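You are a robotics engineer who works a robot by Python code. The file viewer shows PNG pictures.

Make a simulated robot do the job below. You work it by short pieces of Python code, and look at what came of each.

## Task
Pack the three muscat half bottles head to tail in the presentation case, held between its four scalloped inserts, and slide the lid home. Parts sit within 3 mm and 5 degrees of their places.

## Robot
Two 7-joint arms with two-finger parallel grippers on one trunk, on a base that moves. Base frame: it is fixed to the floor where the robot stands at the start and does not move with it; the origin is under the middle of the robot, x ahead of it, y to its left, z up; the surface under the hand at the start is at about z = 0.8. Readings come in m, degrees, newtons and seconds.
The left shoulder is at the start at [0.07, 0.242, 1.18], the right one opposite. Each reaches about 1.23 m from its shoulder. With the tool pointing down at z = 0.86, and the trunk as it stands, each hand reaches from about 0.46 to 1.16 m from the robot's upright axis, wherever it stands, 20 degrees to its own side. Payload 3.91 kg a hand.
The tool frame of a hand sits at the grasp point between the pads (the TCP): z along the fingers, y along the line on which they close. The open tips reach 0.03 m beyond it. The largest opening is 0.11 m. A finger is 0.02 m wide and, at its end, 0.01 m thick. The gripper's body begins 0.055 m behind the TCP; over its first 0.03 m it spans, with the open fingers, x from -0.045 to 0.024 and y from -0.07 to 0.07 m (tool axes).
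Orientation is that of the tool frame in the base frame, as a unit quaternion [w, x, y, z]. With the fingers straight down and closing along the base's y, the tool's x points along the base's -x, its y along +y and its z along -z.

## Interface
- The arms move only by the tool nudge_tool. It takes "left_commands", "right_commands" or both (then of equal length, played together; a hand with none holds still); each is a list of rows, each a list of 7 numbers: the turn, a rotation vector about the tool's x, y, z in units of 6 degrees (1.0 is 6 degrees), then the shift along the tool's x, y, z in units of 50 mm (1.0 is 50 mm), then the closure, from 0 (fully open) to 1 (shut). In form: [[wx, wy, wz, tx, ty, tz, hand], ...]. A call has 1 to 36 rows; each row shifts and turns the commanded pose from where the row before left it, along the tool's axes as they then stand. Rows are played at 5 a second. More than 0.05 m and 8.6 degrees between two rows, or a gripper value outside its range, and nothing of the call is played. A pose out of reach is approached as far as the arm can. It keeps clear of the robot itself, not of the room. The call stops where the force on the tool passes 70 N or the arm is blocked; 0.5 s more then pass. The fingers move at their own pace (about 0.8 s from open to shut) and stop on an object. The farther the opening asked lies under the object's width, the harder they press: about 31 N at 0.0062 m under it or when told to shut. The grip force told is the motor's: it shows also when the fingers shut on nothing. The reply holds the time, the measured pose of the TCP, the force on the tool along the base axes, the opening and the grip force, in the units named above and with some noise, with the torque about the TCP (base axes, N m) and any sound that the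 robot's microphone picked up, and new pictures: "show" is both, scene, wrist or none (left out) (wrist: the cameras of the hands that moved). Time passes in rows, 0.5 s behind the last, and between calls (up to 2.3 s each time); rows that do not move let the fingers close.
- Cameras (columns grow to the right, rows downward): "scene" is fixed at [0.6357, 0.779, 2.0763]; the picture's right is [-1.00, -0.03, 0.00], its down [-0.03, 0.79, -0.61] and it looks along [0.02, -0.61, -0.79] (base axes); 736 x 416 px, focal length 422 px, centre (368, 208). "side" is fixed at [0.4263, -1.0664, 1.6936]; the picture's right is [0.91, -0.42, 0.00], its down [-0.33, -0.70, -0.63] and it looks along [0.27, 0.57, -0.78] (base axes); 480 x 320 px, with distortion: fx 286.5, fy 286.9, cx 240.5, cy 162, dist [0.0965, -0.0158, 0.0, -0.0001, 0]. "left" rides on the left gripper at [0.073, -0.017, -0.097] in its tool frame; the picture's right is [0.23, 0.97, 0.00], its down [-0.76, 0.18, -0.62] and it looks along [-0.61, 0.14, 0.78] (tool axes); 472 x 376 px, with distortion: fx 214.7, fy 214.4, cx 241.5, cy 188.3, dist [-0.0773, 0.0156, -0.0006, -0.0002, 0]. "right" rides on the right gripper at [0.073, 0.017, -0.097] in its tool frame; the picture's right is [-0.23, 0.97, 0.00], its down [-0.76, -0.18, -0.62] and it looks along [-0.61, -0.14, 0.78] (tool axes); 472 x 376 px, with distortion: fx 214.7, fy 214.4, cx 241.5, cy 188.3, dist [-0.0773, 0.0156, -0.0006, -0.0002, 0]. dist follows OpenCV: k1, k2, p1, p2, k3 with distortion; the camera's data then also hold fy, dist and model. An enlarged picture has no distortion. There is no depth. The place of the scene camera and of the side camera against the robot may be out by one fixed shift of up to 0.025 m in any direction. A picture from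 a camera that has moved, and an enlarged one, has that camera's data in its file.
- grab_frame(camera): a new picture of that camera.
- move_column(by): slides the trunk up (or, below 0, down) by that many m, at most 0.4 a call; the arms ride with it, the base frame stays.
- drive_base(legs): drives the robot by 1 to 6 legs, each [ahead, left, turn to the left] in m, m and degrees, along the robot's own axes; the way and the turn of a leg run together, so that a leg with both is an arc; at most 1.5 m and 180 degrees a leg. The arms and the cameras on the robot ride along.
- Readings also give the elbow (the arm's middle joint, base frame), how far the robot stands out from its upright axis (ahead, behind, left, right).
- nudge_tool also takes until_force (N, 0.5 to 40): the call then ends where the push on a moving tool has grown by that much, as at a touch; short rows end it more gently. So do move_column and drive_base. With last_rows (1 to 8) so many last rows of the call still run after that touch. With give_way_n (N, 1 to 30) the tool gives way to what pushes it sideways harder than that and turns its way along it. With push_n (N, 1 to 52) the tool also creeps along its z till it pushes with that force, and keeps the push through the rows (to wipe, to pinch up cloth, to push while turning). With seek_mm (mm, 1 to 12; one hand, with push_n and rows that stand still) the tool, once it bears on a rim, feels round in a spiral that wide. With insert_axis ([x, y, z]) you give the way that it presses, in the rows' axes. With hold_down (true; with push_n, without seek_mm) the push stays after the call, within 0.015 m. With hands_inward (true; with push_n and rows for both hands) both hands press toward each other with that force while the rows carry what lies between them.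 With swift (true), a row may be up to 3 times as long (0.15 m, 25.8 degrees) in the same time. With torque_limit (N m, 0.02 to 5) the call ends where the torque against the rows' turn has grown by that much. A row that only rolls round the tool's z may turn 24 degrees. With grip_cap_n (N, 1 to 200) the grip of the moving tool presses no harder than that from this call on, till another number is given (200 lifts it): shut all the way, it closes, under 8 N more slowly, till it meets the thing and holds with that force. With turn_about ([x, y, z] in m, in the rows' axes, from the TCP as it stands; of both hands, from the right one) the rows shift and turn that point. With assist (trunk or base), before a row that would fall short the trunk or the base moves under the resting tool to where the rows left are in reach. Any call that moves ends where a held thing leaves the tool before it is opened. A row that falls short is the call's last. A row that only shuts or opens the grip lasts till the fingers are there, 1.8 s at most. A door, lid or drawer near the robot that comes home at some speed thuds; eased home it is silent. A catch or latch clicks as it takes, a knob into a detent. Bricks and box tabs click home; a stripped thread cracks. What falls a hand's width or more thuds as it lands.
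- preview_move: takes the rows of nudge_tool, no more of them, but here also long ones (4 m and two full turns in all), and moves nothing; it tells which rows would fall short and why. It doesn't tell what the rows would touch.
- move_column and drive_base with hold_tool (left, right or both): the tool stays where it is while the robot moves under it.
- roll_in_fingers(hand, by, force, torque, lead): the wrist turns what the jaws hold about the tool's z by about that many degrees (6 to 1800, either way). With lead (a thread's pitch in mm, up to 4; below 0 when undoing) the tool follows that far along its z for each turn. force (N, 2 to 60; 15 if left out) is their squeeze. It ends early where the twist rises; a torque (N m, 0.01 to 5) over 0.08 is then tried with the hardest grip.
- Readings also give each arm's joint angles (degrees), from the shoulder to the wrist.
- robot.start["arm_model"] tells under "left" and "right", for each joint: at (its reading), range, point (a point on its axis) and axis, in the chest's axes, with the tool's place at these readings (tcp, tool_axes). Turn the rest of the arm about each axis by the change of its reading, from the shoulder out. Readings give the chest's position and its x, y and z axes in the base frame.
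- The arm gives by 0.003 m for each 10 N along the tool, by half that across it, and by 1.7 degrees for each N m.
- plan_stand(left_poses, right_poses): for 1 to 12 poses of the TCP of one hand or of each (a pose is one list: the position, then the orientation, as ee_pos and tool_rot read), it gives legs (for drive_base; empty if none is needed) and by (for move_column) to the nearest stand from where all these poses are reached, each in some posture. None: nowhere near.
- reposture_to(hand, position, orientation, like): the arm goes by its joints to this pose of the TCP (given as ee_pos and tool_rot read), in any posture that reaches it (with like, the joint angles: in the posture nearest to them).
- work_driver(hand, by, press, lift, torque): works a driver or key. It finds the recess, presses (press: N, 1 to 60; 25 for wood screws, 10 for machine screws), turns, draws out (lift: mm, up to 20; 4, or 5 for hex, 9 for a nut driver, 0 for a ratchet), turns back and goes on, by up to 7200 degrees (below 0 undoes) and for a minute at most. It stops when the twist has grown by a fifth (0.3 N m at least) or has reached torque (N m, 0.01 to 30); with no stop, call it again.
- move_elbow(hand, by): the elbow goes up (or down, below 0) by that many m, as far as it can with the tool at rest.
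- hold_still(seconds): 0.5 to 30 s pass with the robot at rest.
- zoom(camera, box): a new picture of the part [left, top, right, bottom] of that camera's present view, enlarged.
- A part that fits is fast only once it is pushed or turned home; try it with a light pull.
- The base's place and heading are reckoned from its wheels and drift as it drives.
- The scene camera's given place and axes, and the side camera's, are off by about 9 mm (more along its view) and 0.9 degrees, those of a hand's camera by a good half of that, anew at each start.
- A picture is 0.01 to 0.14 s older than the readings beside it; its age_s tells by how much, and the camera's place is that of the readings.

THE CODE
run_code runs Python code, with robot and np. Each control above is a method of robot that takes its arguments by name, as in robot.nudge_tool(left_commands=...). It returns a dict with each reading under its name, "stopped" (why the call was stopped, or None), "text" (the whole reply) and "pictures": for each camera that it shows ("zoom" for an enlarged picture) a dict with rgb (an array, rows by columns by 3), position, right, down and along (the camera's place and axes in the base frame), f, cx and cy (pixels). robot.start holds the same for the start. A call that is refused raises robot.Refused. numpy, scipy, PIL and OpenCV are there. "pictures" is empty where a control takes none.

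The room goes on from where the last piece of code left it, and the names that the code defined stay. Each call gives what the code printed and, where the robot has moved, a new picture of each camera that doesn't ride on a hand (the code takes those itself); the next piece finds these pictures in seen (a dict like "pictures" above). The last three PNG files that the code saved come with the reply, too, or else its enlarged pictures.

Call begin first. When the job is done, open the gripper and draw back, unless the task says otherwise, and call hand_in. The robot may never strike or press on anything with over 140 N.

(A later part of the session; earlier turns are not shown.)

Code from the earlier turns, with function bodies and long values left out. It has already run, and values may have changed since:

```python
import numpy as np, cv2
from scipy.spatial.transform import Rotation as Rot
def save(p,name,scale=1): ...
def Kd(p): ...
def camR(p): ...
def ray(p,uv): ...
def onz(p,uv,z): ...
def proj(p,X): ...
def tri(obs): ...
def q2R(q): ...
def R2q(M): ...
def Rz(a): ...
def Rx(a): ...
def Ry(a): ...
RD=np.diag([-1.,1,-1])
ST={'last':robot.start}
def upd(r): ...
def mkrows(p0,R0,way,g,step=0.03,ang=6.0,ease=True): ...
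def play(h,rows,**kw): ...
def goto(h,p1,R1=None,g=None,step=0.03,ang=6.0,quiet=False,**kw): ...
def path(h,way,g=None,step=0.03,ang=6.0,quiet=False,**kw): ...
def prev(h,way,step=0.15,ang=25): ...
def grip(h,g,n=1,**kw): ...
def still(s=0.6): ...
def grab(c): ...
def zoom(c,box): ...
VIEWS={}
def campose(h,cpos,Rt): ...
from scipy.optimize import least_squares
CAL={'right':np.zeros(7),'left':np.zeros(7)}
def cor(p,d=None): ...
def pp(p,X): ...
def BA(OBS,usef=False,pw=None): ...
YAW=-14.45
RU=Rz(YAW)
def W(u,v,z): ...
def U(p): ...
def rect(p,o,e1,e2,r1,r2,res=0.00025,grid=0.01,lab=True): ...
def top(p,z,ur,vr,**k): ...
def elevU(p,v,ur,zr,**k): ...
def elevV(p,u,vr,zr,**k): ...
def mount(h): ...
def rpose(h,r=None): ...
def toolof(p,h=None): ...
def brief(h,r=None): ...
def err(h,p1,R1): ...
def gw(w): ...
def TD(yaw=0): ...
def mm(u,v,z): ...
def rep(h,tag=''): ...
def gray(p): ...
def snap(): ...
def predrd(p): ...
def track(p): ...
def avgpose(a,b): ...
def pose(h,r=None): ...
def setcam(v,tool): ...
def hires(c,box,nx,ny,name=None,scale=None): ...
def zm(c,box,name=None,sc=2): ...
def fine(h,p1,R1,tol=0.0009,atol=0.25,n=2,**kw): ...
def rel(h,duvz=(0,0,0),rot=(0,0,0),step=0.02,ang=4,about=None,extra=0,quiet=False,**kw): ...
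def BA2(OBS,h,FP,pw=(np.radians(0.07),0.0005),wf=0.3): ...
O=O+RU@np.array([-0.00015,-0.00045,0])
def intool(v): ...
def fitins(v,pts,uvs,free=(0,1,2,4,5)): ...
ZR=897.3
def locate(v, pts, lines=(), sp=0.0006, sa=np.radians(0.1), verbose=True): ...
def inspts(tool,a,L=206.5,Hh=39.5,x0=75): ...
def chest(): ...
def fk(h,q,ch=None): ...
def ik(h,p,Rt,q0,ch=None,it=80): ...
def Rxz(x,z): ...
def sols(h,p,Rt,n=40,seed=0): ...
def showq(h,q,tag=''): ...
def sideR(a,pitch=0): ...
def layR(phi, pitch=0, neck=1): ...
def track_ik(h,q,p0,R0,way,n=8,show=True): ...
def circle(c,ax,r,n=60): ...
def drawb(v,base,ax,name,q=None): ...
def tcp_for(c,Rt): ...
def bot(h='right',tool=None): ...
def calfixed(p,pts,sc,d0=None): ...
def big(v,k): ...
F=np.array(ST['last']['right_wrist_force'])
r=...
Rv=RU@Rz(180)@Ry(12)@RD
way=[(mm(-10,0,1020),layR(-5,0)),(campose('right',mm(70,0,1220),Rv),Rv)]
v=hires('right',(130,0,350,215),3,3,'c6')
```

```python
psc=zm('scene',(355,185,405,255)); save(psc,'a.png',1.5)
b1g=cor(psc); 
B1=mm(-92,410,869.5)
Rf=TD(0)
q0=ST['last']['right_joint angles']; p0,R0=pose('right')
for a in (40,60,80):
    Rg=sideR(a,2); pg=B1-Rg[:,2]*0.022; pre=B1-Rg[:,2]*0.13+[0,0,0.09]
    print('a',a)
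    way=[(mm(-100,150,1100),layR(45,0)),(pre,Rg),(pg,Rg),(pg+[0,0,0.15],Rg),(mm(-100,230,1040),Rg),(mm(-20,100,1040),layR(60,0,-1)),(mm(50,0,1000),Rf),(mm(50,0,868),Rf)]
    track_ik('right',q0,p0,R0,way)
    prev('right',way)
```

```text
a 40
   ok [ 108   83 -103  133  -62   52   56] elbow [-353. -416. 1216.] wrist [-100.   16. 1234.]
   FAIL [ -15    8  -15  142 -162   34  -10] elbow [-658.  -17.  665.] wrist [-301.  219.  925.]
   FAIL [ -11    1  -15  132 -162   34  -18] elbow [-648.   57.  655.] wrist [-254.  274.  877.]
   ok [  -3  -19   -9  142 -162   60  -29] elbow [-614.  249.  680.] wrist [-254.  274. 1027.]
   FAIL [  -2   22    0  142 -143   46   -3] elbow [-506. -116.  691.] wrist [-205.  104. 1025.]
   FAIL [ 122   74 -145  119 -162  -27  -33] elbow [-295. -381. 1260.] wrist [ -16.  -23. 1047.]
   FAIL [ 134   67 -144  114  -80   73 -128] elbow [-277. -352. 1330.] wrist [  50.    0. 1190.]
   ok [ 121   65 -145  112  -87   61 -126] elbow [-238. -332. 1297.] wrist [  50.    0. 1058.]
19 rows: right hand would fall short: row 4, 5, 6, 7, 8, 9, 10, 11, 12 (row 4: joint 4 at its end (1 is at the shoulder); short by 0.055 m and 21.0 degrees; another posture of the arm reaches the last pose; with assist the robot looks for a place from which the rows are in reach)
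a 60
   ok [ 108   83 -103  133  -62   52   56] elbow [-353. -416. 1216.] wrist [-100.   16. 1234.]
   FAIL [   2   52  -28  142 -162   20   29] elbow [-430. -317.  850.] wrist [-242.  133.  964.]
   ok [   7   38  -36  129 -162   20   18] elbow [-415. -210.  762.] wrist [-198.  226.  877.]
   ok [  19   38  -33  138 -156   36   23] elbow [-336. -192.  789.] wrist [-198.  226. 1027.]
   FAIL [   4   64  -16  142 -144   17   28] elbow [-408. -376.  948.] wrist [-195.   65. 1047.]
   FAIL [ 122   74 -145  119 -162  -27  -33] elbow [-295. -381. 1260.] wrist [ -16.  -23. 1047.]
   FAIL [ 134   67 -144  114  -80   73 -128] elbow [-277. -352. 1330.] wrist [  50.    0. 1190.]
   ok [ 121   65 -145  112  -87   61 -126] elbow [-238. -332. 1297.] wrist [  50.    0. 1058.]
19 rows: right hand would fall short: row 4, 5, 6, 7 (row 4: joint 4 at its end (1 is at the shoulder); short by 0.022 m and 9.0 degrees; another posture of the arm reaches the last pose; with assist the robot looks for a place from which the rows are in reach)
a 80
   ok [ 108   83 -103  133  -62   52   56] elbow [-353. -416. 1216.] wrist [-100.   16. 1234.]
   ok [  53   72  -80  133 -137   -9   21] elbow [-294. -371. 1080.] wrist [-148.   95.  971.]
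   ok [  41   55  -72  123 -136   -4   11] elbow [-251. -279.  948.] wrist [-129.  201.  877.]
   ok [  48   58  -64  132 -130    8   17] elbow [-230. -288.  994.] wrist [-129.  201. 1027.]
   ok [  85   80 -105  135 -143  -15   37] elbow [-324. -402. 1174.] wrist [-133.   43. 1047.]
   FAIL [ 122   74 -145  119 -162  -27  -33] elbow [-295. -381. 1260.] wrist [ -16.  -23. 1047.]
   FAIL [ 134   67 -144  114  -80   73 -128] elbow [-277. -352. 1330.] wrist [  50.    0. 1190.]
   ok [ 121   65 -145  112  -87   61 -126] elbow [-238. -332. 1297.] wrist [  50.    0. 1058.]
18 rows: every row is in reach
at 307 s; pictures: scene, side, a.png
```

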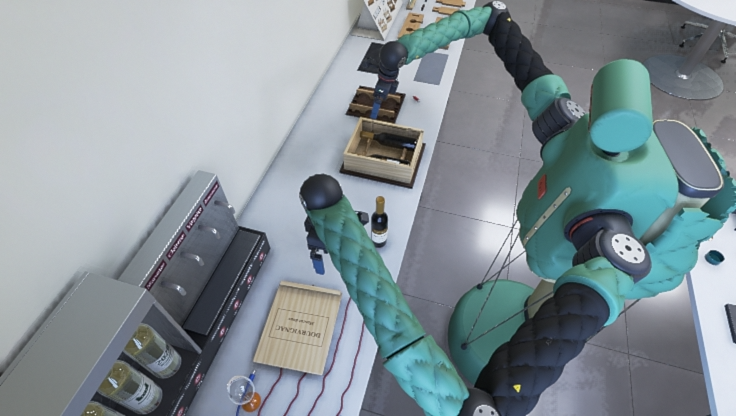

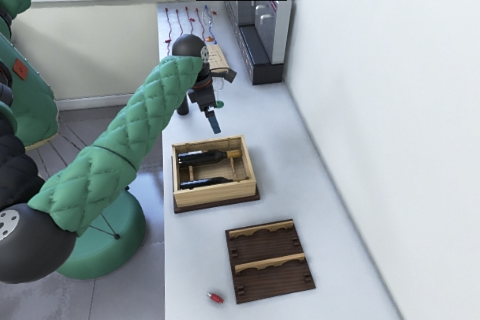

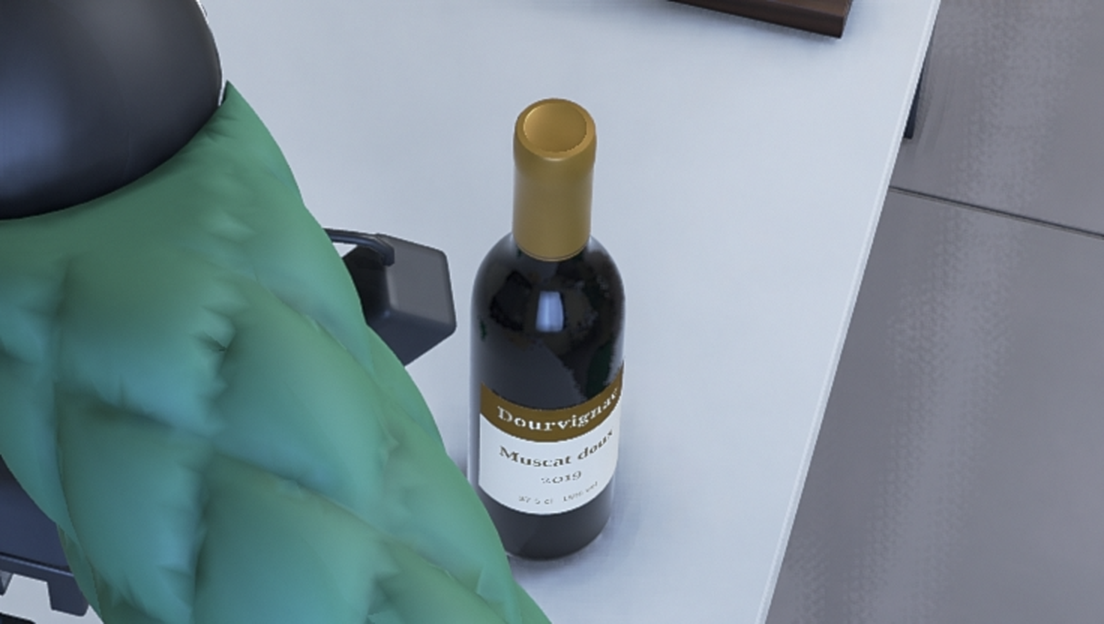

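```python
way=[(mm(30,-380,1150),TD(180))]
prev('right',way); path('right',way)
print(U(onz(b1g,np.array([555,126])/1.5,1.0392))*1e3)
B1=onz(b1g,np.array([555,126])/1.5,1.0392); B1[2]=0.8695
q0=ST['last']['left_joint angles']; p0,R0=pose('left')
for a in (-50,-70):
    Rg=sideR(a,2); pg=B1-Rg[:,2]*0.022; pre=B1-Rg[:,2]*0.13+[0,0,0.09]
    print('a',a)
    ss=sorted(sols('left',pg,Rg,n=40),key=lambda q:-fk('left',q)[2][3][2])
    for q in ss[:12]: showq('left',q)
    way=[(pre+[0,0,0.15],sideR(a,45)),(pre,Rg),(pg,Rg),(pg+[0,0,0.16],Rg),(mm(-70,250,1040),Rg),(mm(0,120,1040),layR(-60,0,-1)),(mm(50,0,1000),Rf),(mm(50,0,868),Rf)]
    track_ik('left',q0,p0,R0,way)
    prev('left',way)
```

```text
3 rows: every row is in reach
r t310.6 uvz [  29.5 -380.7 1150.3] rd [ 0.3 -1.  -0.6] x [ 1.      0.0007 -0.0023] z [-0.0023  0.0005 -1.    ] F [0.1 0.1 0.7] T [-0.03  0.    0.02] w 0.1097 gf 0.0 q [112  94 -92  93 -91 110  13] stop None
[ -88.6766  396.4288 1039.2   ]
a -50
<string>:23: RuntimeWarning: divide by zero encountered in scalar divide
 [  74   45 -110  123  -65  -26  -49] elbow [-414.  988. 1052.] wrist [-225.  559.  877.]
 [ 55  47 -87 123 130  13 108] elbow [-478.  984.  950.] wrist [-225.  559.  877.]
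 [  42   45  -73  123  -10   -8 -117] elbow [-520.  963.  884.] wrist [-225.  559.  877.]
 [  37   44  -66  123 -162    9   33] elbow [-537.  949.  855.] wrist [-225.  559.  877.]
 [  37   44  -66  123 -162    9   33] elbow [-537.  949.  855.] wrist [-225.  559.  877.]
 [  36   44  -66  123   20   -9 -149] elbow [-538.  948.  853.] wrist [-225.  559.  877.]
 [  32   42  -60  123   38  -11 -170] elbow [-554.  933.  828.] wrist [-225.  559.  877.]
 [  32   42  -60  123   38  -11 -170] elbow [-554.  933.  828.] wrist [-225.  559.  877.]
 [  32   42  -60  123   38  -11 -170] elbow [-554.  933.  828.] wrist [-225.  559.  877.]
 [  32   42  -60  123   38  -11 -170] elbow [-554.  933.  828.] wrist [-225.  559.  877.]
 [  32   42  -60  123   38  -11 -170] elbow [-554.  933.  828.] wrist [-225.  559.  877.]
 [  27   40  -55  123 -129   14   -5] elbow [-570.  913.  801.] wrist [-225.  559.  877.]
   ok [ 96  56 -86 137 -97  51  22] elbow [-488. 1042. 1212.] wrist [-258.  599. 1248.]
   ok [  41   60  -65  135 -162    7   43] elbow [-607. 1032.  959.] wrist [-294.  642.  971.]
   ok [  37   44  -66  123 -162    9   33] elbow [-537.  949.  855.] wrist [-225.  559.  877.]
   ok [  51   46  -65  132 -153   20   38] elbow [-481.  976.  934.] wrist [-225.  559. 1037.]
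   ok [  50   24  -65  125 -162   34   39] elbow [-363.  827.  860.] wrist [-192.  396. 1047.]
   ok [ 113    3 -122   96 -162  -21   -7] elbow [-212.  670. 1374.] wrist [   0.  285. 1135.]
   FAIL [ 134  -21 -140   87 -162  -34   12] elbow [-283.  430. 1502.] wrist [  15.  176. 1190.]
   FAIL [ 120  -21 -143   84 -162  -30    5] elbow [-218.  448. 1404.] wrist [  32.  195. 1051.]
22 rows: left hand would fall short: row 20, 21, 22 (row 20: the arm would meet the robot's body; short by 0.03 m and 14.0 degrees; another posture of the arm reaches the last pose; with assist the robot looks for a place from which the rows are in reach)
a -70
 [  84   42 -118  115   57   25 -169] elbow [-381.  978. 1113.] wrist [-161.  596.  877.]
 [  83   43 -117  115   56   24 -167] elbow [-386.  980. 1106.] wrist [-161.  596.  877.]
 [  81   43 -115  115   53   23 -165] elbow [-392.  983. 1095.] wrist [-161.  596.  877.]
 [  81   44 -114  115 -128  -23   15] elbow [-393.  983. 1093.] wrist [-161.  596.  877.]
 [  78   44 -111  115 -133  -21   20] elbow [-403.  986. 1075.] wrist [-161.  596.  877.]
 [  74   45 -106  115   39   19 -154] elbow [-415.  989. 1054.] wrist [-161.  596.  877.]
 [  71   46 -103  115 -147  -18   31] elbow [-424.  990. 1039.] wrist [-161.  596.  877.]
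 [  68   46  -99  115 -155  -17   38] elbow [-433.  990. 1022.] wrist [-161.  596.  877.]
 [  66   46  -96  115 -162  -16   44] elbow [-441.  990. 1008.] wrist [-161.  596.  877.]
 [  65   46  -96  115   17   16 -135] elbow [-442.  989. 1006.] wrist [-161.  596.  877.]
 [ 54  46 -81 115 162 -16  77] elbow [-476.  979.  943.] wrist [-161.  596.  877.]
 [ 41  43 -65 115 131 -22 103] elbow [-513.  952.  872.] wrist [-161.  596.  877.]
   ok [ 93  56 -85 126 -72  52 -17] elbow [-482. 1040. 1199.] wrist [-179.  645. 1248.]
   ok [ 44  57 -61 123 -38  26 -77] elbow [-577. 1024.  955.] wrist [-198.  697.  971.]
   ok [ 43  44 -68 115 -45  20 -80] elbow [-507.  958.  884.] wrist [-161.  596.  877.]
   ok [ 63  48 -76 123 -45  14 -62] elbow [-456.  999. 1011.] wrist [-161.  596. 1037.]
   ok [ 82  30 -96 119 -46  -6 -55] elbow [-297.  899. 1103.] wrist [-135.  428. 1047.]
   ok [  78   10  -81   97  -75   43 -120] elbow [-205.  736. 1069.] wrist [   0.  285. 1135.]
   ok [  99  -21  -99   63  -77   83 -112] elbow [-172.  445. 1245.] wrist [  50.    0. 1190.]
   ok [  84  -21  -97   61  -93   83 -112] elbow [-171.  445. 1118.] wrist [  50.    0. 1058.]
21 rows: every row is in reach
at 311 s; pictures: scene, side
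```

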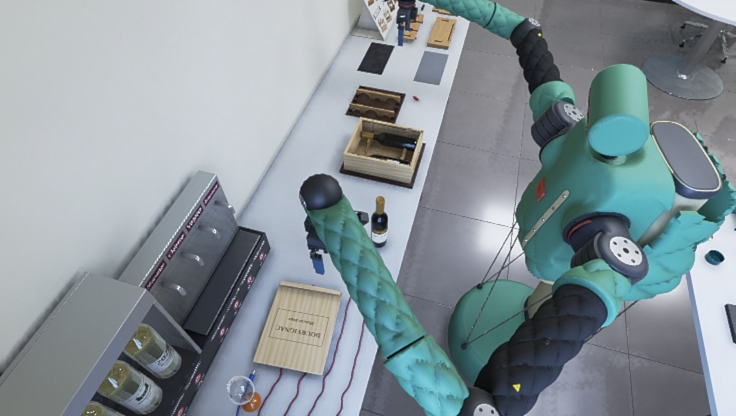

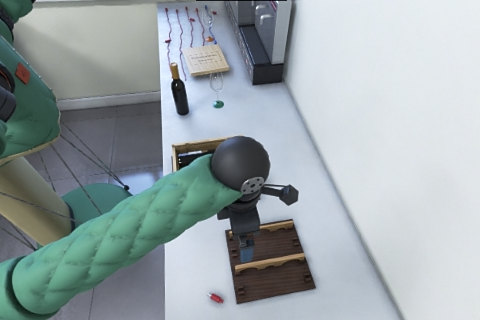

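```python
print('now',U([-0.0022,-0.0015,0])*1e3)
def chest_at(u,v,hd,dz=0):
    C=RU@Rz(hd); return mm(u,v,1178+dz)+C@np.array([0.01,0,0]),C
def chain(h,q,way,ch,n=6):
    a,M,_,_=fk(h,q,ch); p0,R0=way[0][1],way[0][2]; q,ok=ik(h,p0,R0,q,ch,it=200); out=[]
    for nm,p1,R1 in way:
        rv=Rot.from_matrix(R0.T@R1).as_rotvec(); allok=True
        for t in np.linspace(0,1,n+1)[1:]:
            q,ok=ik(h,p0+(p1-p0)*t,R0@Rot.from_rotvec(rv*t).as_matrix(),q,ch); allok&=ok
        p0,R0=p1,R1
        print('  ',h[0],nm,'ok' if allok else 'FAIL',np.round(q).astype(int),'elbow',(U(fk(h,q,ch)[2][3])*1e3).round())
    return q
Rg=sideR(-80,2); pg=B1-Rg[:,2]*0.022
for st in ((-800,130,0),(-880,100,0)):
    print(st); ch=chest_at(*st)
    q=chain('left',[80,45,-100,105,0,40,-110],[('grasp',pg,Rg),('up',pg+[0,0,0.16],Rg),('mid',mm(0,120,1040),layR(-60,0,-1)),('above',mm(50,0,1000),Rf),('place',mm(50,0,868),Rf)],ch)
    for yaw in (90,-90):
        q=chain('left',[100,45,-80,100,-80,100,-136+yaw],[('lidpick',mm(77,640,870),TD(yaw+98)),('lid0',mm(-390,0,925),TD(yaw)),('lid1',mm(-130,0,925),TD(yaw))],ch)
    q=chain('right',[100,80,-90,100,-90,90,-100],[('rack',mm(100,-357,850),TD(0)),('near',mm(-78,-25,900),TD(90)),('far',mm(78,-25,900),TD(90)),('lid0',mm(-390,0,925),TD(90))],ch)
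```

```text
now [-708.0149  288.0356    0.    ]
(-800, 130, 0)
   l grasp ok [  68   67  -96  102    7   45 -121] elbow [-503.  861. 1083.]
   l up ok [  81   72  -96  110    3   42 -105] elbow [-530.  881. 1143.]
   l mid ok [  91   39  -97   98  -43   38 -147] elbow [-287.  691. 1186.]
   l above ok [ 112    4 -124   76  -58   67 -121] elbow [-220.  384. 1364.]
   l place ok [ 104    2 -128   74  -63   60 -120] elbow [-200.  366. 1291.]
   l lidpick ok [ 82  55 -91  78 -93  82  31] elbow [-392.  800. 1131.]
   l lid0 ok [ 84  13 -94 130 -97  90  27] elbow [-197.  462. 1123.]
   l lid1 ok [ 85  16 -92 102 -95  88  -4] elbow [-202.  495. 1139.]
   l lidpick ok [  82   55  -91   78  -93   82 -149] elbow [-392.  800. 1131.]
   l lid0 ok [  84   13  -94  130  -97   90 -153] elbow [-197.  462. 1124.]
   l lid1 FAIL [ 105   24 -114  106  -87   72 -170] elbow [-235.  568. 1294.]
   r rack ok [  85   51  -99   74  -89   77 -158] elbow [-365. -507. 1148.]
   r near FAIL [ 134   10 -145  118  -89   23 -170] elbow [-324. -179. 1533.]
   r far FAIL [ 129   20 -145  110 -162  -10 -103] elbow [-314. -273. 1486.]
   r lid0 FAIL [ 110   41 -123  142  -91   67 -170] elbow [-324. -440. 1315.]
(-880, 100, 0)
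   l grasp ok [  71   62  -97   90    7   52 -118] elbow [-537.  806. 1078.]
   l up ok [  83   66  -96   97    3   49 -104] elbow [-561.  828. 1143.]
   l mid ok [  89   36  -95   86  -38   46 -154] elbow [-352.  638. 1174.]
   l above ok [ 107    3 -123   63  -58   72 -131] elbow [-287.  345. 1324.]
   l place ok [ 100    1 -126   61  -62   65 -130] elbow [-273.  331. 1250.]
   l lidpick ok [ 82  47 -90  59 -92  83  21] elbow [-414.  715. 1125.]
   l lid0 ok [ 85  19 -93 125 -97  89  16] elbow [-289.  490. 1130.]
   l lid1 ok [ 86  18 -92  94 -94  87 -14] elbow [-284.  476. 1141.]
   l lidpick ok [  82   47  -90   59  -92   83 -159] elbow [-414.  714. 1125.]
   l lid0 ok [  85   19  -94  125  -97   89 -164] elbow [-289.  490. 1131.]
   l lid1 FAIL [ 107   26 -117  101  -89   69 -170] elbow [-327.  554. 1314.]
   r rack ok [  84   41  -98   58  -87   78 -163] elbow [-379. -464. 1138.]
   r near FAIL [ 137   23 -134  117 -100   26 -170] elbow [-444. -323. 1535.]
   r far FAIL [ 108   23 -145   84 -162  -11 -120] elbow [-321. -331. 1314.]
   r lid0 FAIL [ 129   24 -143  139  -90   42 -170] elbow [-404. -333. 1481.]
at 311 s; pictures: none, as the robot has not moved
```

```python
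sc=grab('scene'); sc['cam']='scene'; scc=cor(sc)
for z in (0.7,0.8,0.9):
    print(z,[onz(scc,uv,z).round(3) for uv in [(686,265),(700,345),(713,415),(736,210)]])
print('floor',[onz(scc,uv,0.0).round(3) for uv in [(682,75),(505,397),(447,340),(640,70)]])
print(W(-0.88,0.1,0)); print(ST['last']['stands out'])
save(zoom('scene',(560,0,736,416)),'a.png',1.5); save(zoom('scene',(620,160,736,416)),'b.png',1.5)
```

```text
0.7 [array([-0.511, -0.052,  0.7  ]), array([-0.431,  0.249,  0.7  ]), array([-0.377,  0.46 ,  0.7  ]), array([-0.822, -0.318,  0.7  ])]
0.8 [array([-0.427,  0.008,  0.8  ]), array([-0.353,  0.287,  0.8  ]), array([-0.302,  0.482,  0.8  ]), array([-0.715, -0.239,  0.8  ])]
0.9 [array([-0.343,  0.068,  0.9  ]), array([-0.275,  0.325,  0.9  ]), array([-0.228,  0.505,  0.9  ]), array([-0.608, -0.159,  0.9  ])]
floor [array([-1.815, -2.265,  0.   ]), array([0.022, 0.257, 0.   ]), array([0.267, 0.   , 0.   ]), array([-1.498, -2.322,  0.   ])]
[-0.2157 -0.1407  0.    ]
[0.811, 0.27, 0.7, 0.904]
at 311 s; pictures: a.png, b.png
```

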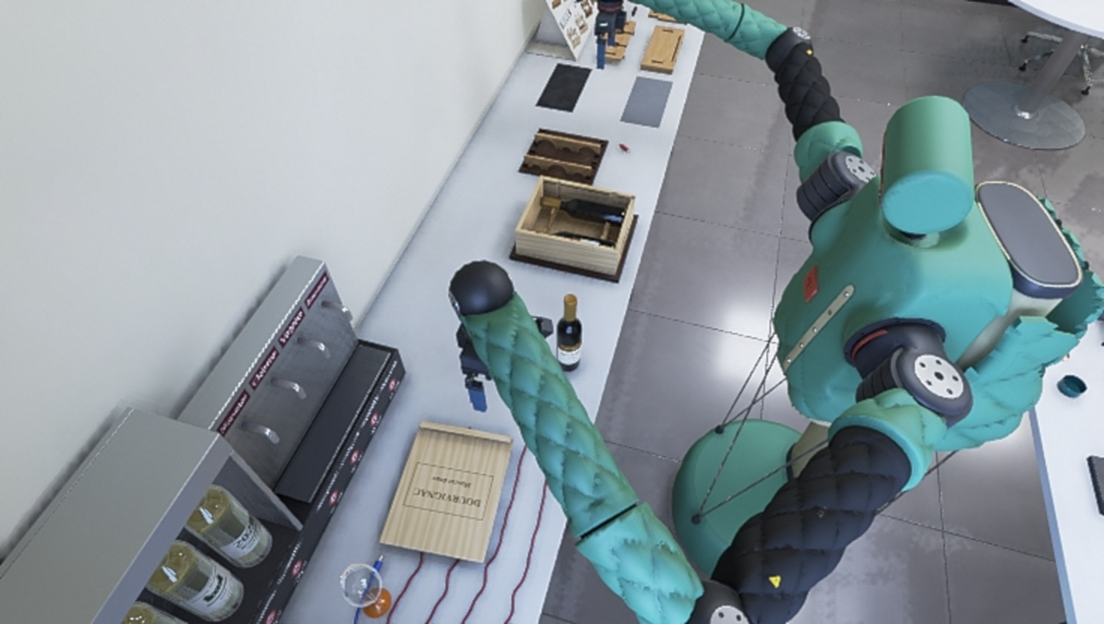

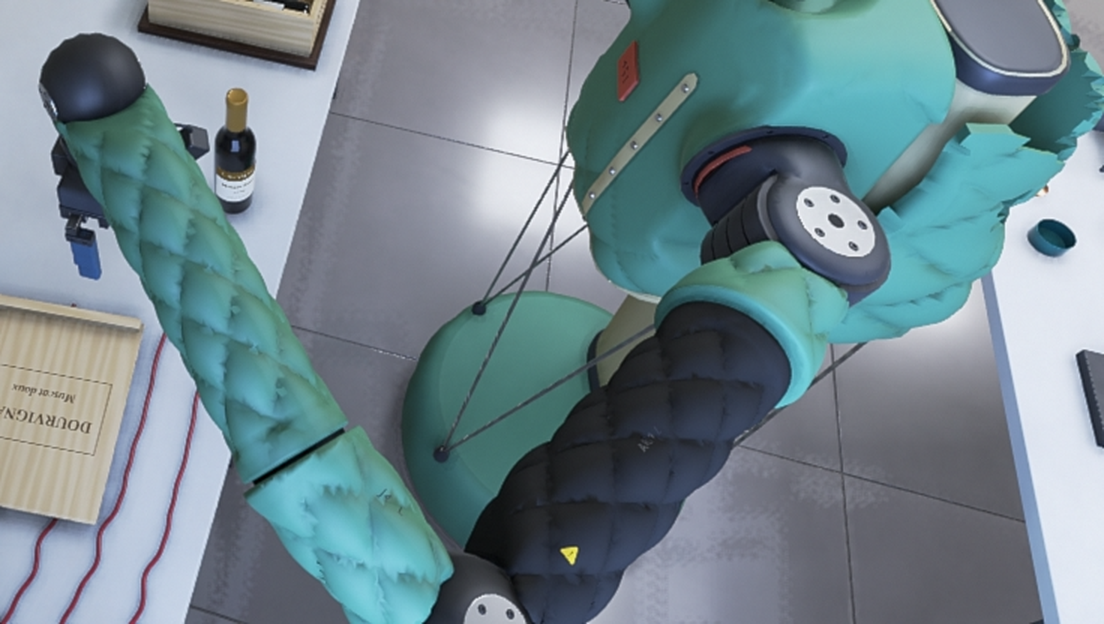

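```python
Rv=RU@Rz(170)@Ry(-35)@RD
way=[(mm(-50,-380,1150),Rv)]
prev('right',way); path('right',way)
v=hires('right',(60,0,440,230),3,2,'back',scale=650)
```

```text
2 rows: every row is in reach
r t318.7 uvz [ -50.  -380.2 1149.6] rd [ 0.3 -1.1 -0.9] x [ 0.8072 -0.1473 -0.5716] z [-0.5631  0.0982 -0.8205] F [ 0.8 -0.2  0.6] T [ 0.02  0.   -0.04] w 0.1097 gf 0.1 q [ -6 130 -29  89 -41  98   3] stop None
at 319 s; pictures: scene, side, back.png
```

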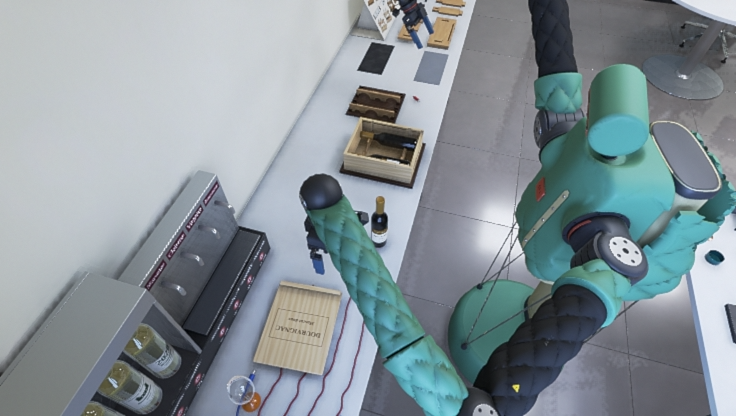

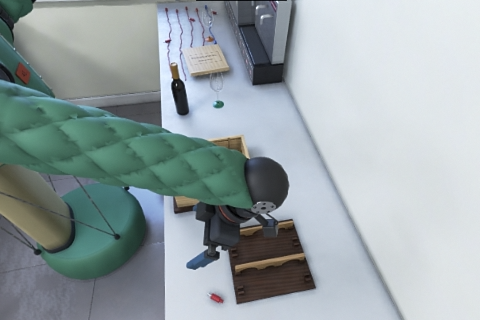

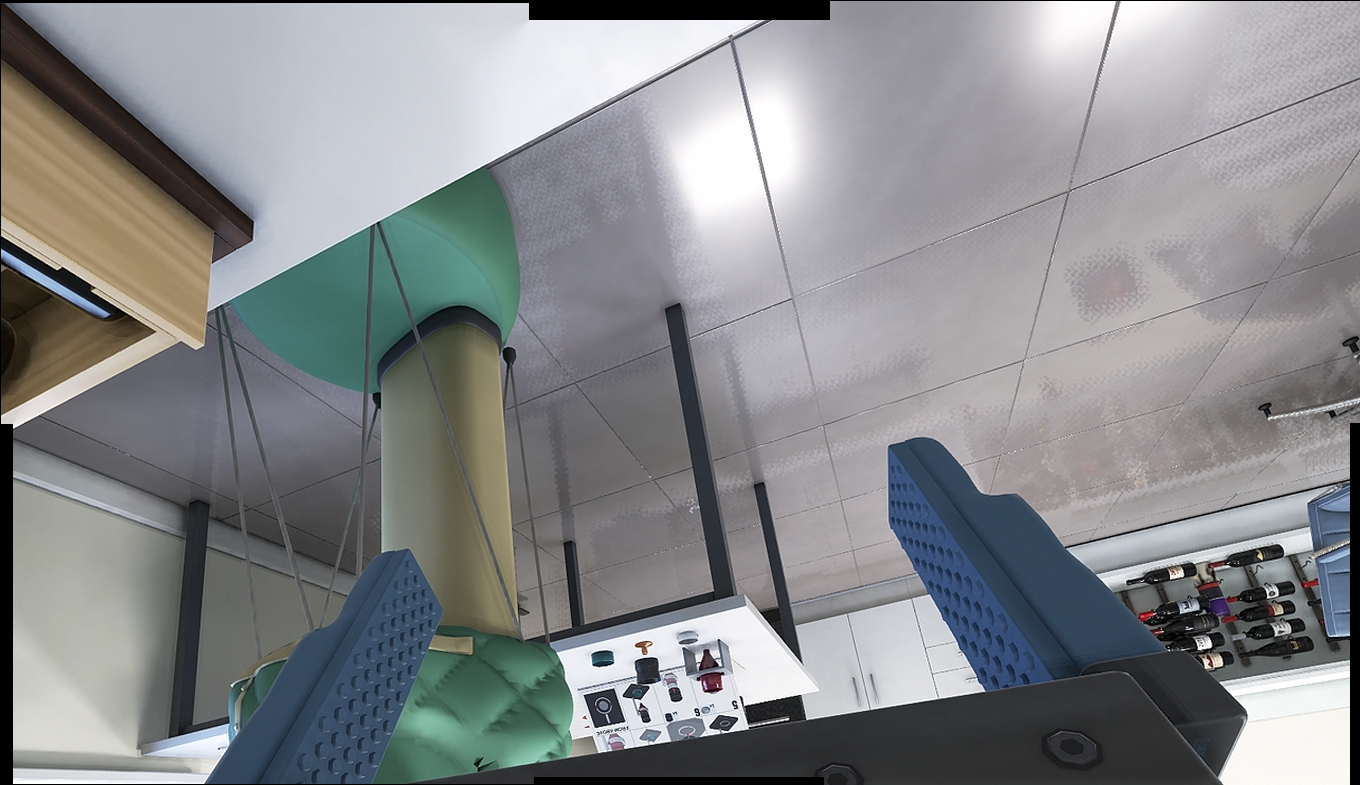

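```python
vb=cor(VIEWS['back'])
print('leg',(U(onz(vb,(673,305),0))*1e3).round(),(U(onz(vb,(198,502),0))*1e3).round())
print('cup',(U(tri([(vb,(603,657)),(scc,(714,257))])[0])*1e3).round())
for z in (0.72,0.76,0.8): print(z,(U(onz(vb,(745,598),z))*1e3).round(),(U(onz(vb,(555,644),z))*1e3).round(),(U(onz(scc,(700,345),z))*1e3).round())
print(U(ST['last']['right_elbow']))
```

```text
leg [-1181.  -164.     0.] [-1188.  1457.     0.]
cup [-1212.   138.   808.]
0.72 [-1313.  -178.   720.] [-1299.   300.   720.] [-1172.   435.   720.]
0.76 [-1196.  -199.   760.] [-1183.   239.   760.] [-1146.   457.   760.]
0.8 [-1079.  -220.   800.] [-1067.   178.   800.] [-1119.   480.   800.]
[-0.4066 -0.3201  1.5114]
at 319 s; pictures: none, as the robot has not moved
```

```python
goto('right',mm(-20,-330,1150),TD(180))
r=upd(robot.drive_base(legs=[[0,0,-14.35],[-0.082,-0.158,0]])); print(r['stopped'],r['robot x, y, heading'],r['stands out'])
print(U(list(r['robot x, y, heading'][:2])+[0])*1e3); brief('left'); brief('right')
```

```text
r t320.8 uvz [ -19.  -329.1 1151.9] rd [ 0.3 -0.1 -0.6] x [ 1.      0.0001 -0.0024] z [-0.0024  0.0002 -1.    ] F [ 0.3  0.1 -0.3] T [-0.01 -0.    0.  ] w 0.1097 gf 0.0 q [ 10 131 -31 104 -52  67   5] stop None
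None [-0.1205, -0.1324, -15.0] [0.811, 0.27, 0.7, 0.842]
[-789.9085  131.7565    0.    ]
l t323.9 uvz [ -39.7  350.6 1199.4] rd [0.5 0.4 1.1] x [-0.9682  0.2501 -0.0001] z [ 0.     -0.0005 -1.    ] F [ 0.6 -0.3  0.4] T [-0.02 -0.   -0.01] w 0.11 gf 0.0 q [ 101   47  -81  103  -79  104 -136] stop None
r t323.9 uvz [-285.8 -641.5 1152. ] rd [ 1.  -0.5  0.3] x [ 0.9665 -0.2567 -0.0024] z [-0.0017  0.003  -1.    ] F [ 0.5 -0.6  0. ] T [ 0.   -0.01  0.  ] w 0.1097 gf 0.1 q [ 10 131 -31 104 -52  67   5] stop None
at 324 s; pictures: scene, side
```

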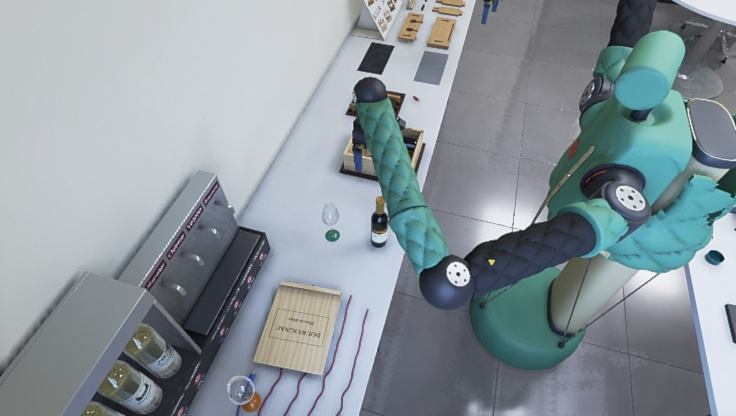

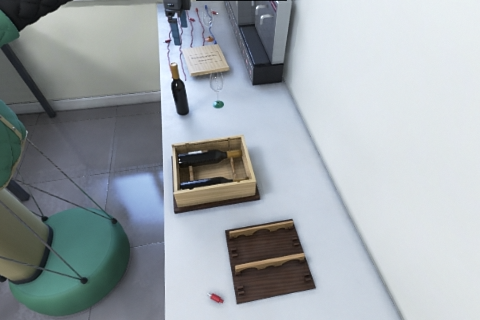

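```python
Rv=RU@Rz(180)@Ry(10)@RD
way=[(mm(-100,-400,1170),TD(180)),(campose('right',mm(80,0,1260),Rv),Rv)]
prev('right',way); path('right',way); still()
v=hires('right',(140,0,340,205),3,3,'d1')
Rv=RU@Rz(90)@Ry(8)@RD
way=[(campose('right',mm(10,-90,1260),Rv),Rv)]
prev('right',way); path('right',way); still()
v=hires('right',(110,0,380,200),3,3,'d2')
```

```text
6 rows: every row is in reach
r t330.6 uvz [  24.9   18.9 1150.2] rd [ 0.1 -0.6  0.1] x [0.985  0.0018 0.1728] z [ 0.1728 -0.0009 -0.985 ] F [ 0.3 -0.1  0.4] T [ 0.05  0.02 -0.01] w 0.1097 gf 0.1 q [-59 146  67  99 -75  76  60] stop None
4 rows: every row is in reach
r t335.1 uvz [  28.   -32.2 1155. ] rd [ 0.4 -0.7 -0.9] x [-0.0011 -0.9908  0.1353] z [ 0.0046 -0.1353 -0.9908] F [ 0.3 -0.   0.1] T [ 0.02 -0.03  0.01] w 0.1097 gf 0.1 q [-60 146  67  94 -71  89 144] stop None
at 336 s; pictures: scene, side, d1.png, d2.png
```

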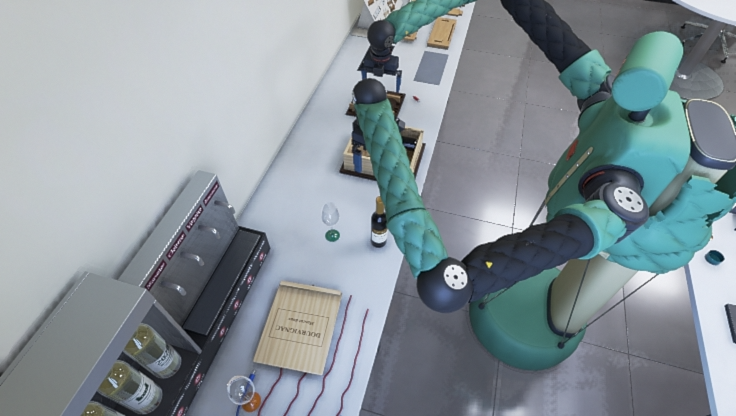

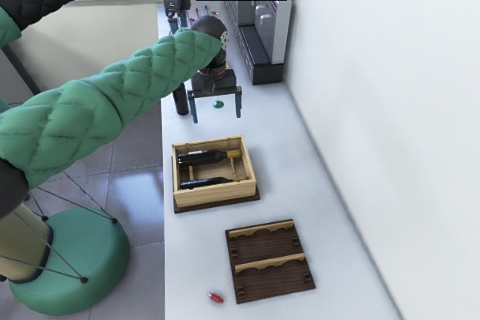

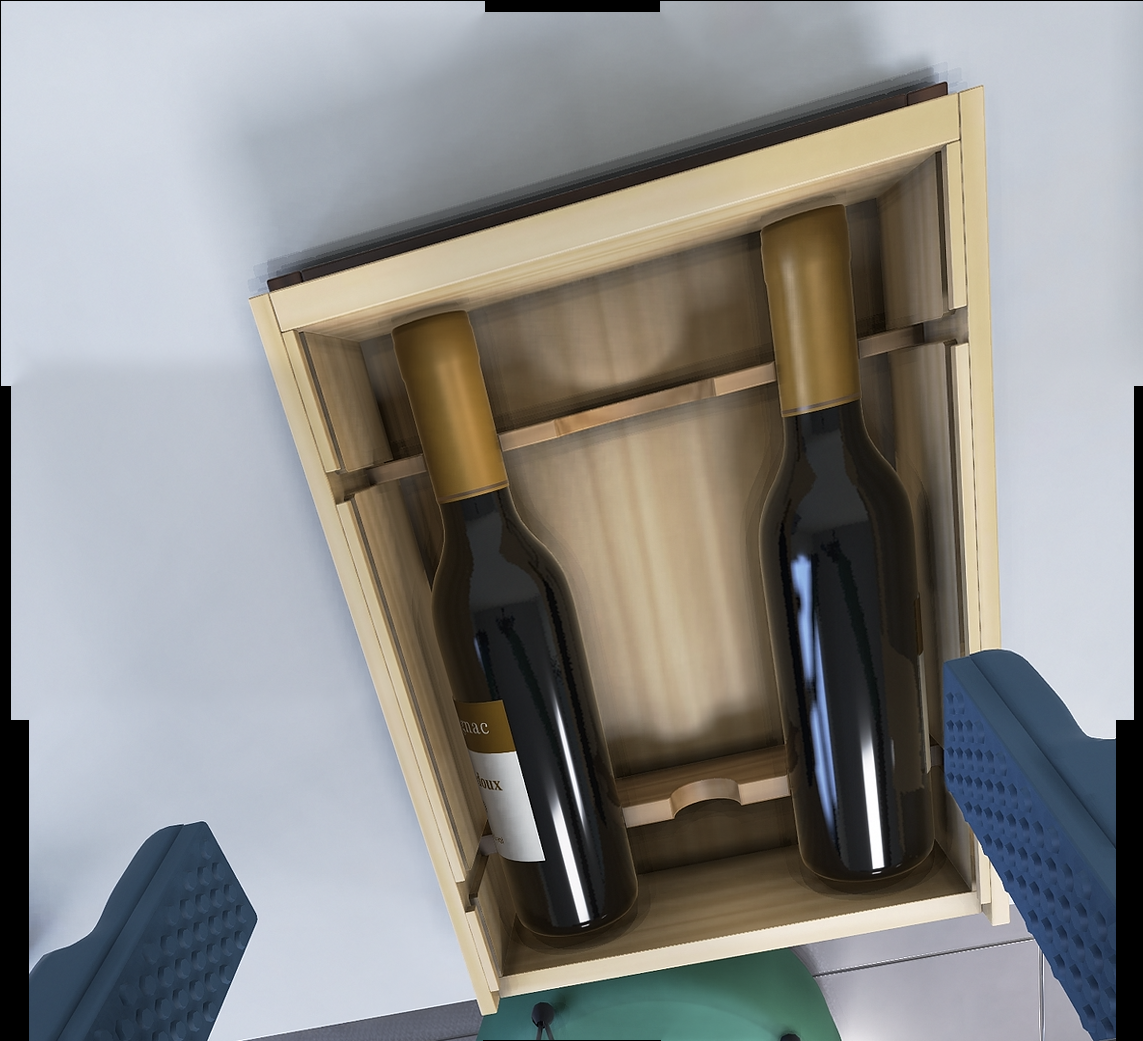

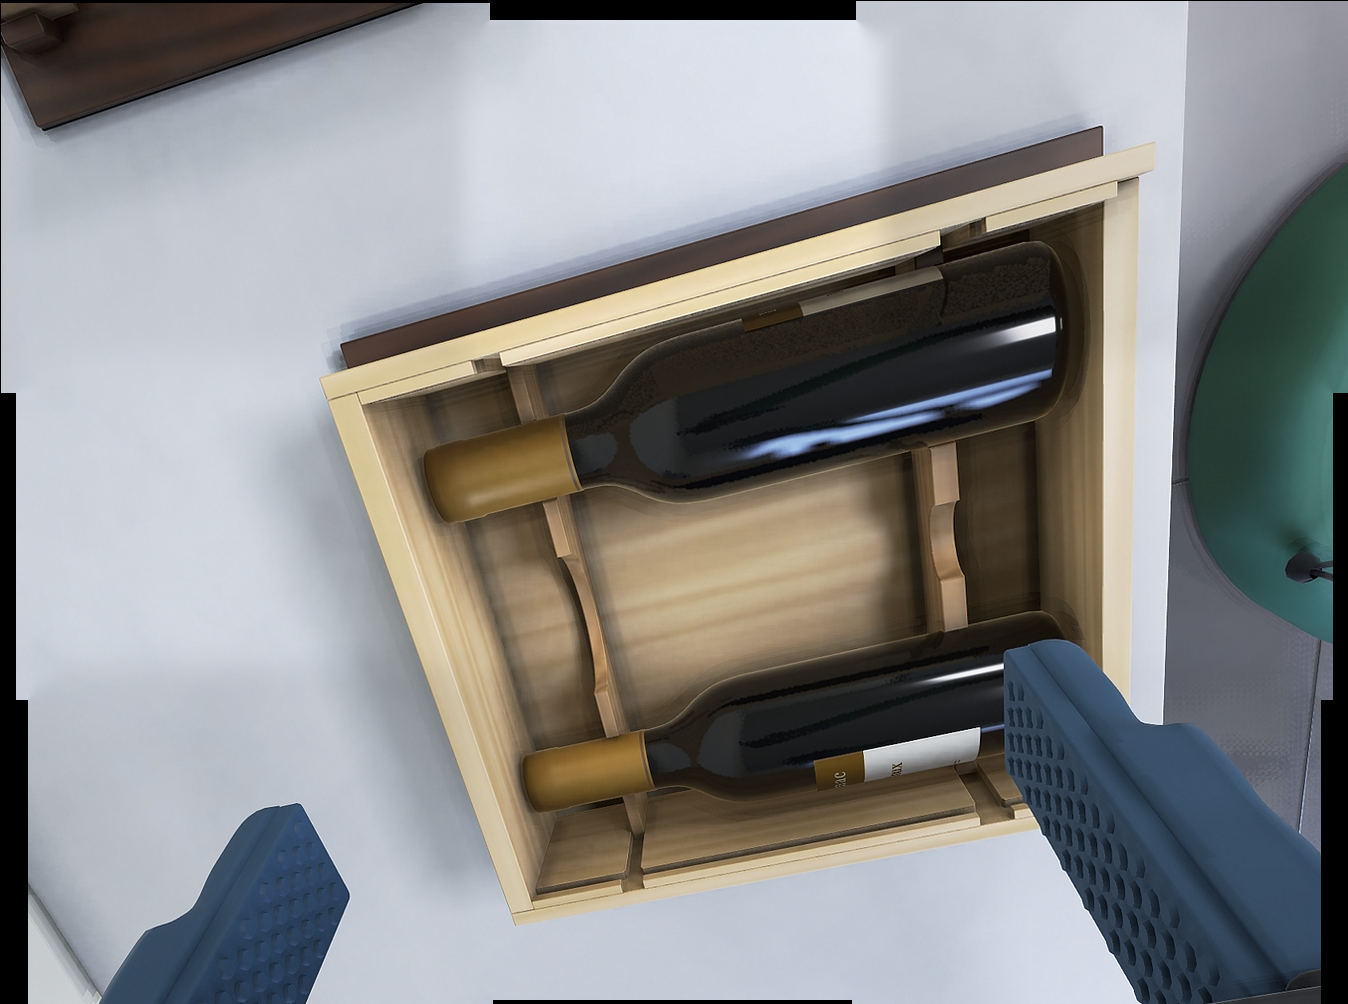

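```python
CP={'FL':(135,110.7,ZR),'FR':(135,-110.7,ZR),'NL':(-135,110.7,ZR),'NR':(-135,-110.7,ZR),'NRi':(-135,-104.2,ZR),'NLi':(-135,104.2,ZR),'FLi':(124.7,104.2,ZR),'FRi':(124.7,-104.2,ZR),
'Ra':(-124.6,-100.3,ZR),'Rb':(-85.4,-100.3,ZR),'Rc':(-71.3,-100.3,ZR),'Rd':(73.2,-100.3,ZR),'Re':(83.2,-100.3,ZR),'La':(-124.6,100.3,ZR),'Lb':(-85.4,100.3,ZR),'Lc':(-71.3,100.3,ZR),'Ld':(73.2,100.3,ZR),'Le':(83.2,100.3,ZR)}
def fitcase(obs,fitcal=None,FP=(),prior=(1,1,1,1)):
    vs=list(obs)
    def res(x):
        out=[x[:4]/np.array(prior)]; e=x[10:].reshape(-1,6)
        for k,vn in enumerate(vs):
            v=VIEWS[vn]; dd=CAL[v['cam']].copy()
            if v['cam']==fitcal: dd[:6]=x[4:10]
            dd[:6]+=e[k]
            X=np.array([CP[n] for n in obs[vn]])/1e3; X=O+(X@Rz(np.degrees(x[3])).T+x[:3])@RU.T
            out.append((pp(cor(v,dd),X)-np.array(list(obs[vn].values()))).ravel())
        out.append((e/np.array([np.radians(0.1)]*3+[0.0007]*3)).ravel())
        out.append(x[4:10]/np.array([np.radians(0.6)]*3+[0.006]*3))
        for vn,pt,uv in FP:
            v=VIEWS[vn]; tp_,Rt=v['tool']; out.append((pp(cor(v,np.append(x[4:10],0)),tp_+Rt@np.array(pt))[0]-uv)*0.4)
        return np.concatenate(out)
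    s=least_squares(res,np.zeros(10+6*len(vs)),x_scale=1e-3,loss='soft_l1')
    print('case shift',(s.x[:3]*1e3).round(2),'yaw',np.degrees(s.x[3]).round(3),'rms',np.sqrt(np.mean(s.fun**2)).round(2),'cal',np.degrees(s.x[4:7]).round(2),(s.x[7:10]*1e3).round(2))
    print((s.x[10:].reshape(-1,6)*np.array([57.3]*3+[1e3]*3)).round(2))
    if FP: print((s.fun[-2*len(FP):]/0.4).round(1))
    return s.x
OB2={'d1':{'FL':(248,298),'FR':(984,85),'FLi':(281,332),'FRi':(960,141),'NL':(482,1015),'NR':(1009,922),'Le':(341,468),'Re':(953,309)},
'd2':{'FR':(320,378),'NR':(1156,142),'FL':(516,926),'NRi':(1154,170),'Ra':(1116,195),'Rb':(986,230),'Rc':(940,244),'Rd':(504,365),'Re':(475,373)}}
x=fitcase(OB2)
O_old,RU_old=O.copy(),RU.copy()
O=O+RU@np.array([x[0],x[1],0]); YAW+=np.degrees(x[3]); RU=Rz(YAW); print(O,YAW)
way=[(mm(0,-200,1170),TD(150)),(mm(-50,-480,1170),TD(180))]
prev('right',way); path('right',way)
for nm,Rv,c,bx_ in (('l1',RU@Ry(12)@RD,mm(-70,10,1250),(140,0,350,205)),('l2',RU@Rz(-80)@Ry(5)@RD,mm(0,120,1250),(100,0,370,200))):
    way=[(campose('left',c,Rv),Rv)]
    prev('left',way); path('left',way); still()
    v=hires('left',bx_,3,3,nm)
```

```text
case shift [-1.71 -3.13 -0.26] yaw -0.187 rms 0.98 cal [ 0.  0. -0.] [-0.  0. -0.]
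[[ 0.    0.04  0.    0.17 -0.15  0.45]
 [ 0.02  0.01  0.02 -0.06  0.39 -0.3 ]]
[ 0.6091 -0.4597  0.    ] -14.636729388694384
5 rows: every row is in reach
r t341.3 uvz [ -50.  -480.3 1173.3] rd [ 0.5 -0.7 -1. ] x [ 1.      0.0005 -0.0001] z [-0.0001  0.0015 -1.    ] F [-0.7 -0.4  1. ] T [ 0.01 -0.04  0.03] w 0.1097 gf 0.1 q [-46 111  54  92 -76  94  18] stop None
3 rows: every row is in reach
l t344.4 uvz [ -19.3   27.5 1140.6] rd [-0.   0.3  0.2] x [-0.979  -0.0025  0.204 ] z [-0.204   0.0005 -0.979 ] F [-0.6  0.5  0.2] T [-0.01 -0.    0.  ] w 0.11 gf 0.0 q [ 101   16  -88   85  -69  100 -108] stop None
4 rows: left hand would fall short: row 4 (row 4: joint 6, 7 at its end (1 is at the shoulder); short by 0.014 m and 19.0 degrees; another posture of the arm reaches the last pose; with assist the robot looks for a place from which the rows are in reach)
l t348.6 uvz [  18.8   51.9 1143.9] rd [-0.2  0.1 -0.4] x [-0.4808  0.8693  0.1152] z [-0.0724  0.0916 -0.9932] F [-0.4 -0.4  0.5] T [0.02 0.03 0.  ] w 0.11 gf 0.3 q [  93   15  -76   83  -87  111 -171] stop None
   !! left hand out of reach, approached as far as the arm can: row 12 (row 12: joint 7 at its end (1 is at the shoulder); short by 0.003 m and 5.0 degrees)
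at 349 s; pictures: scene, side, l1.png, l2.png
```

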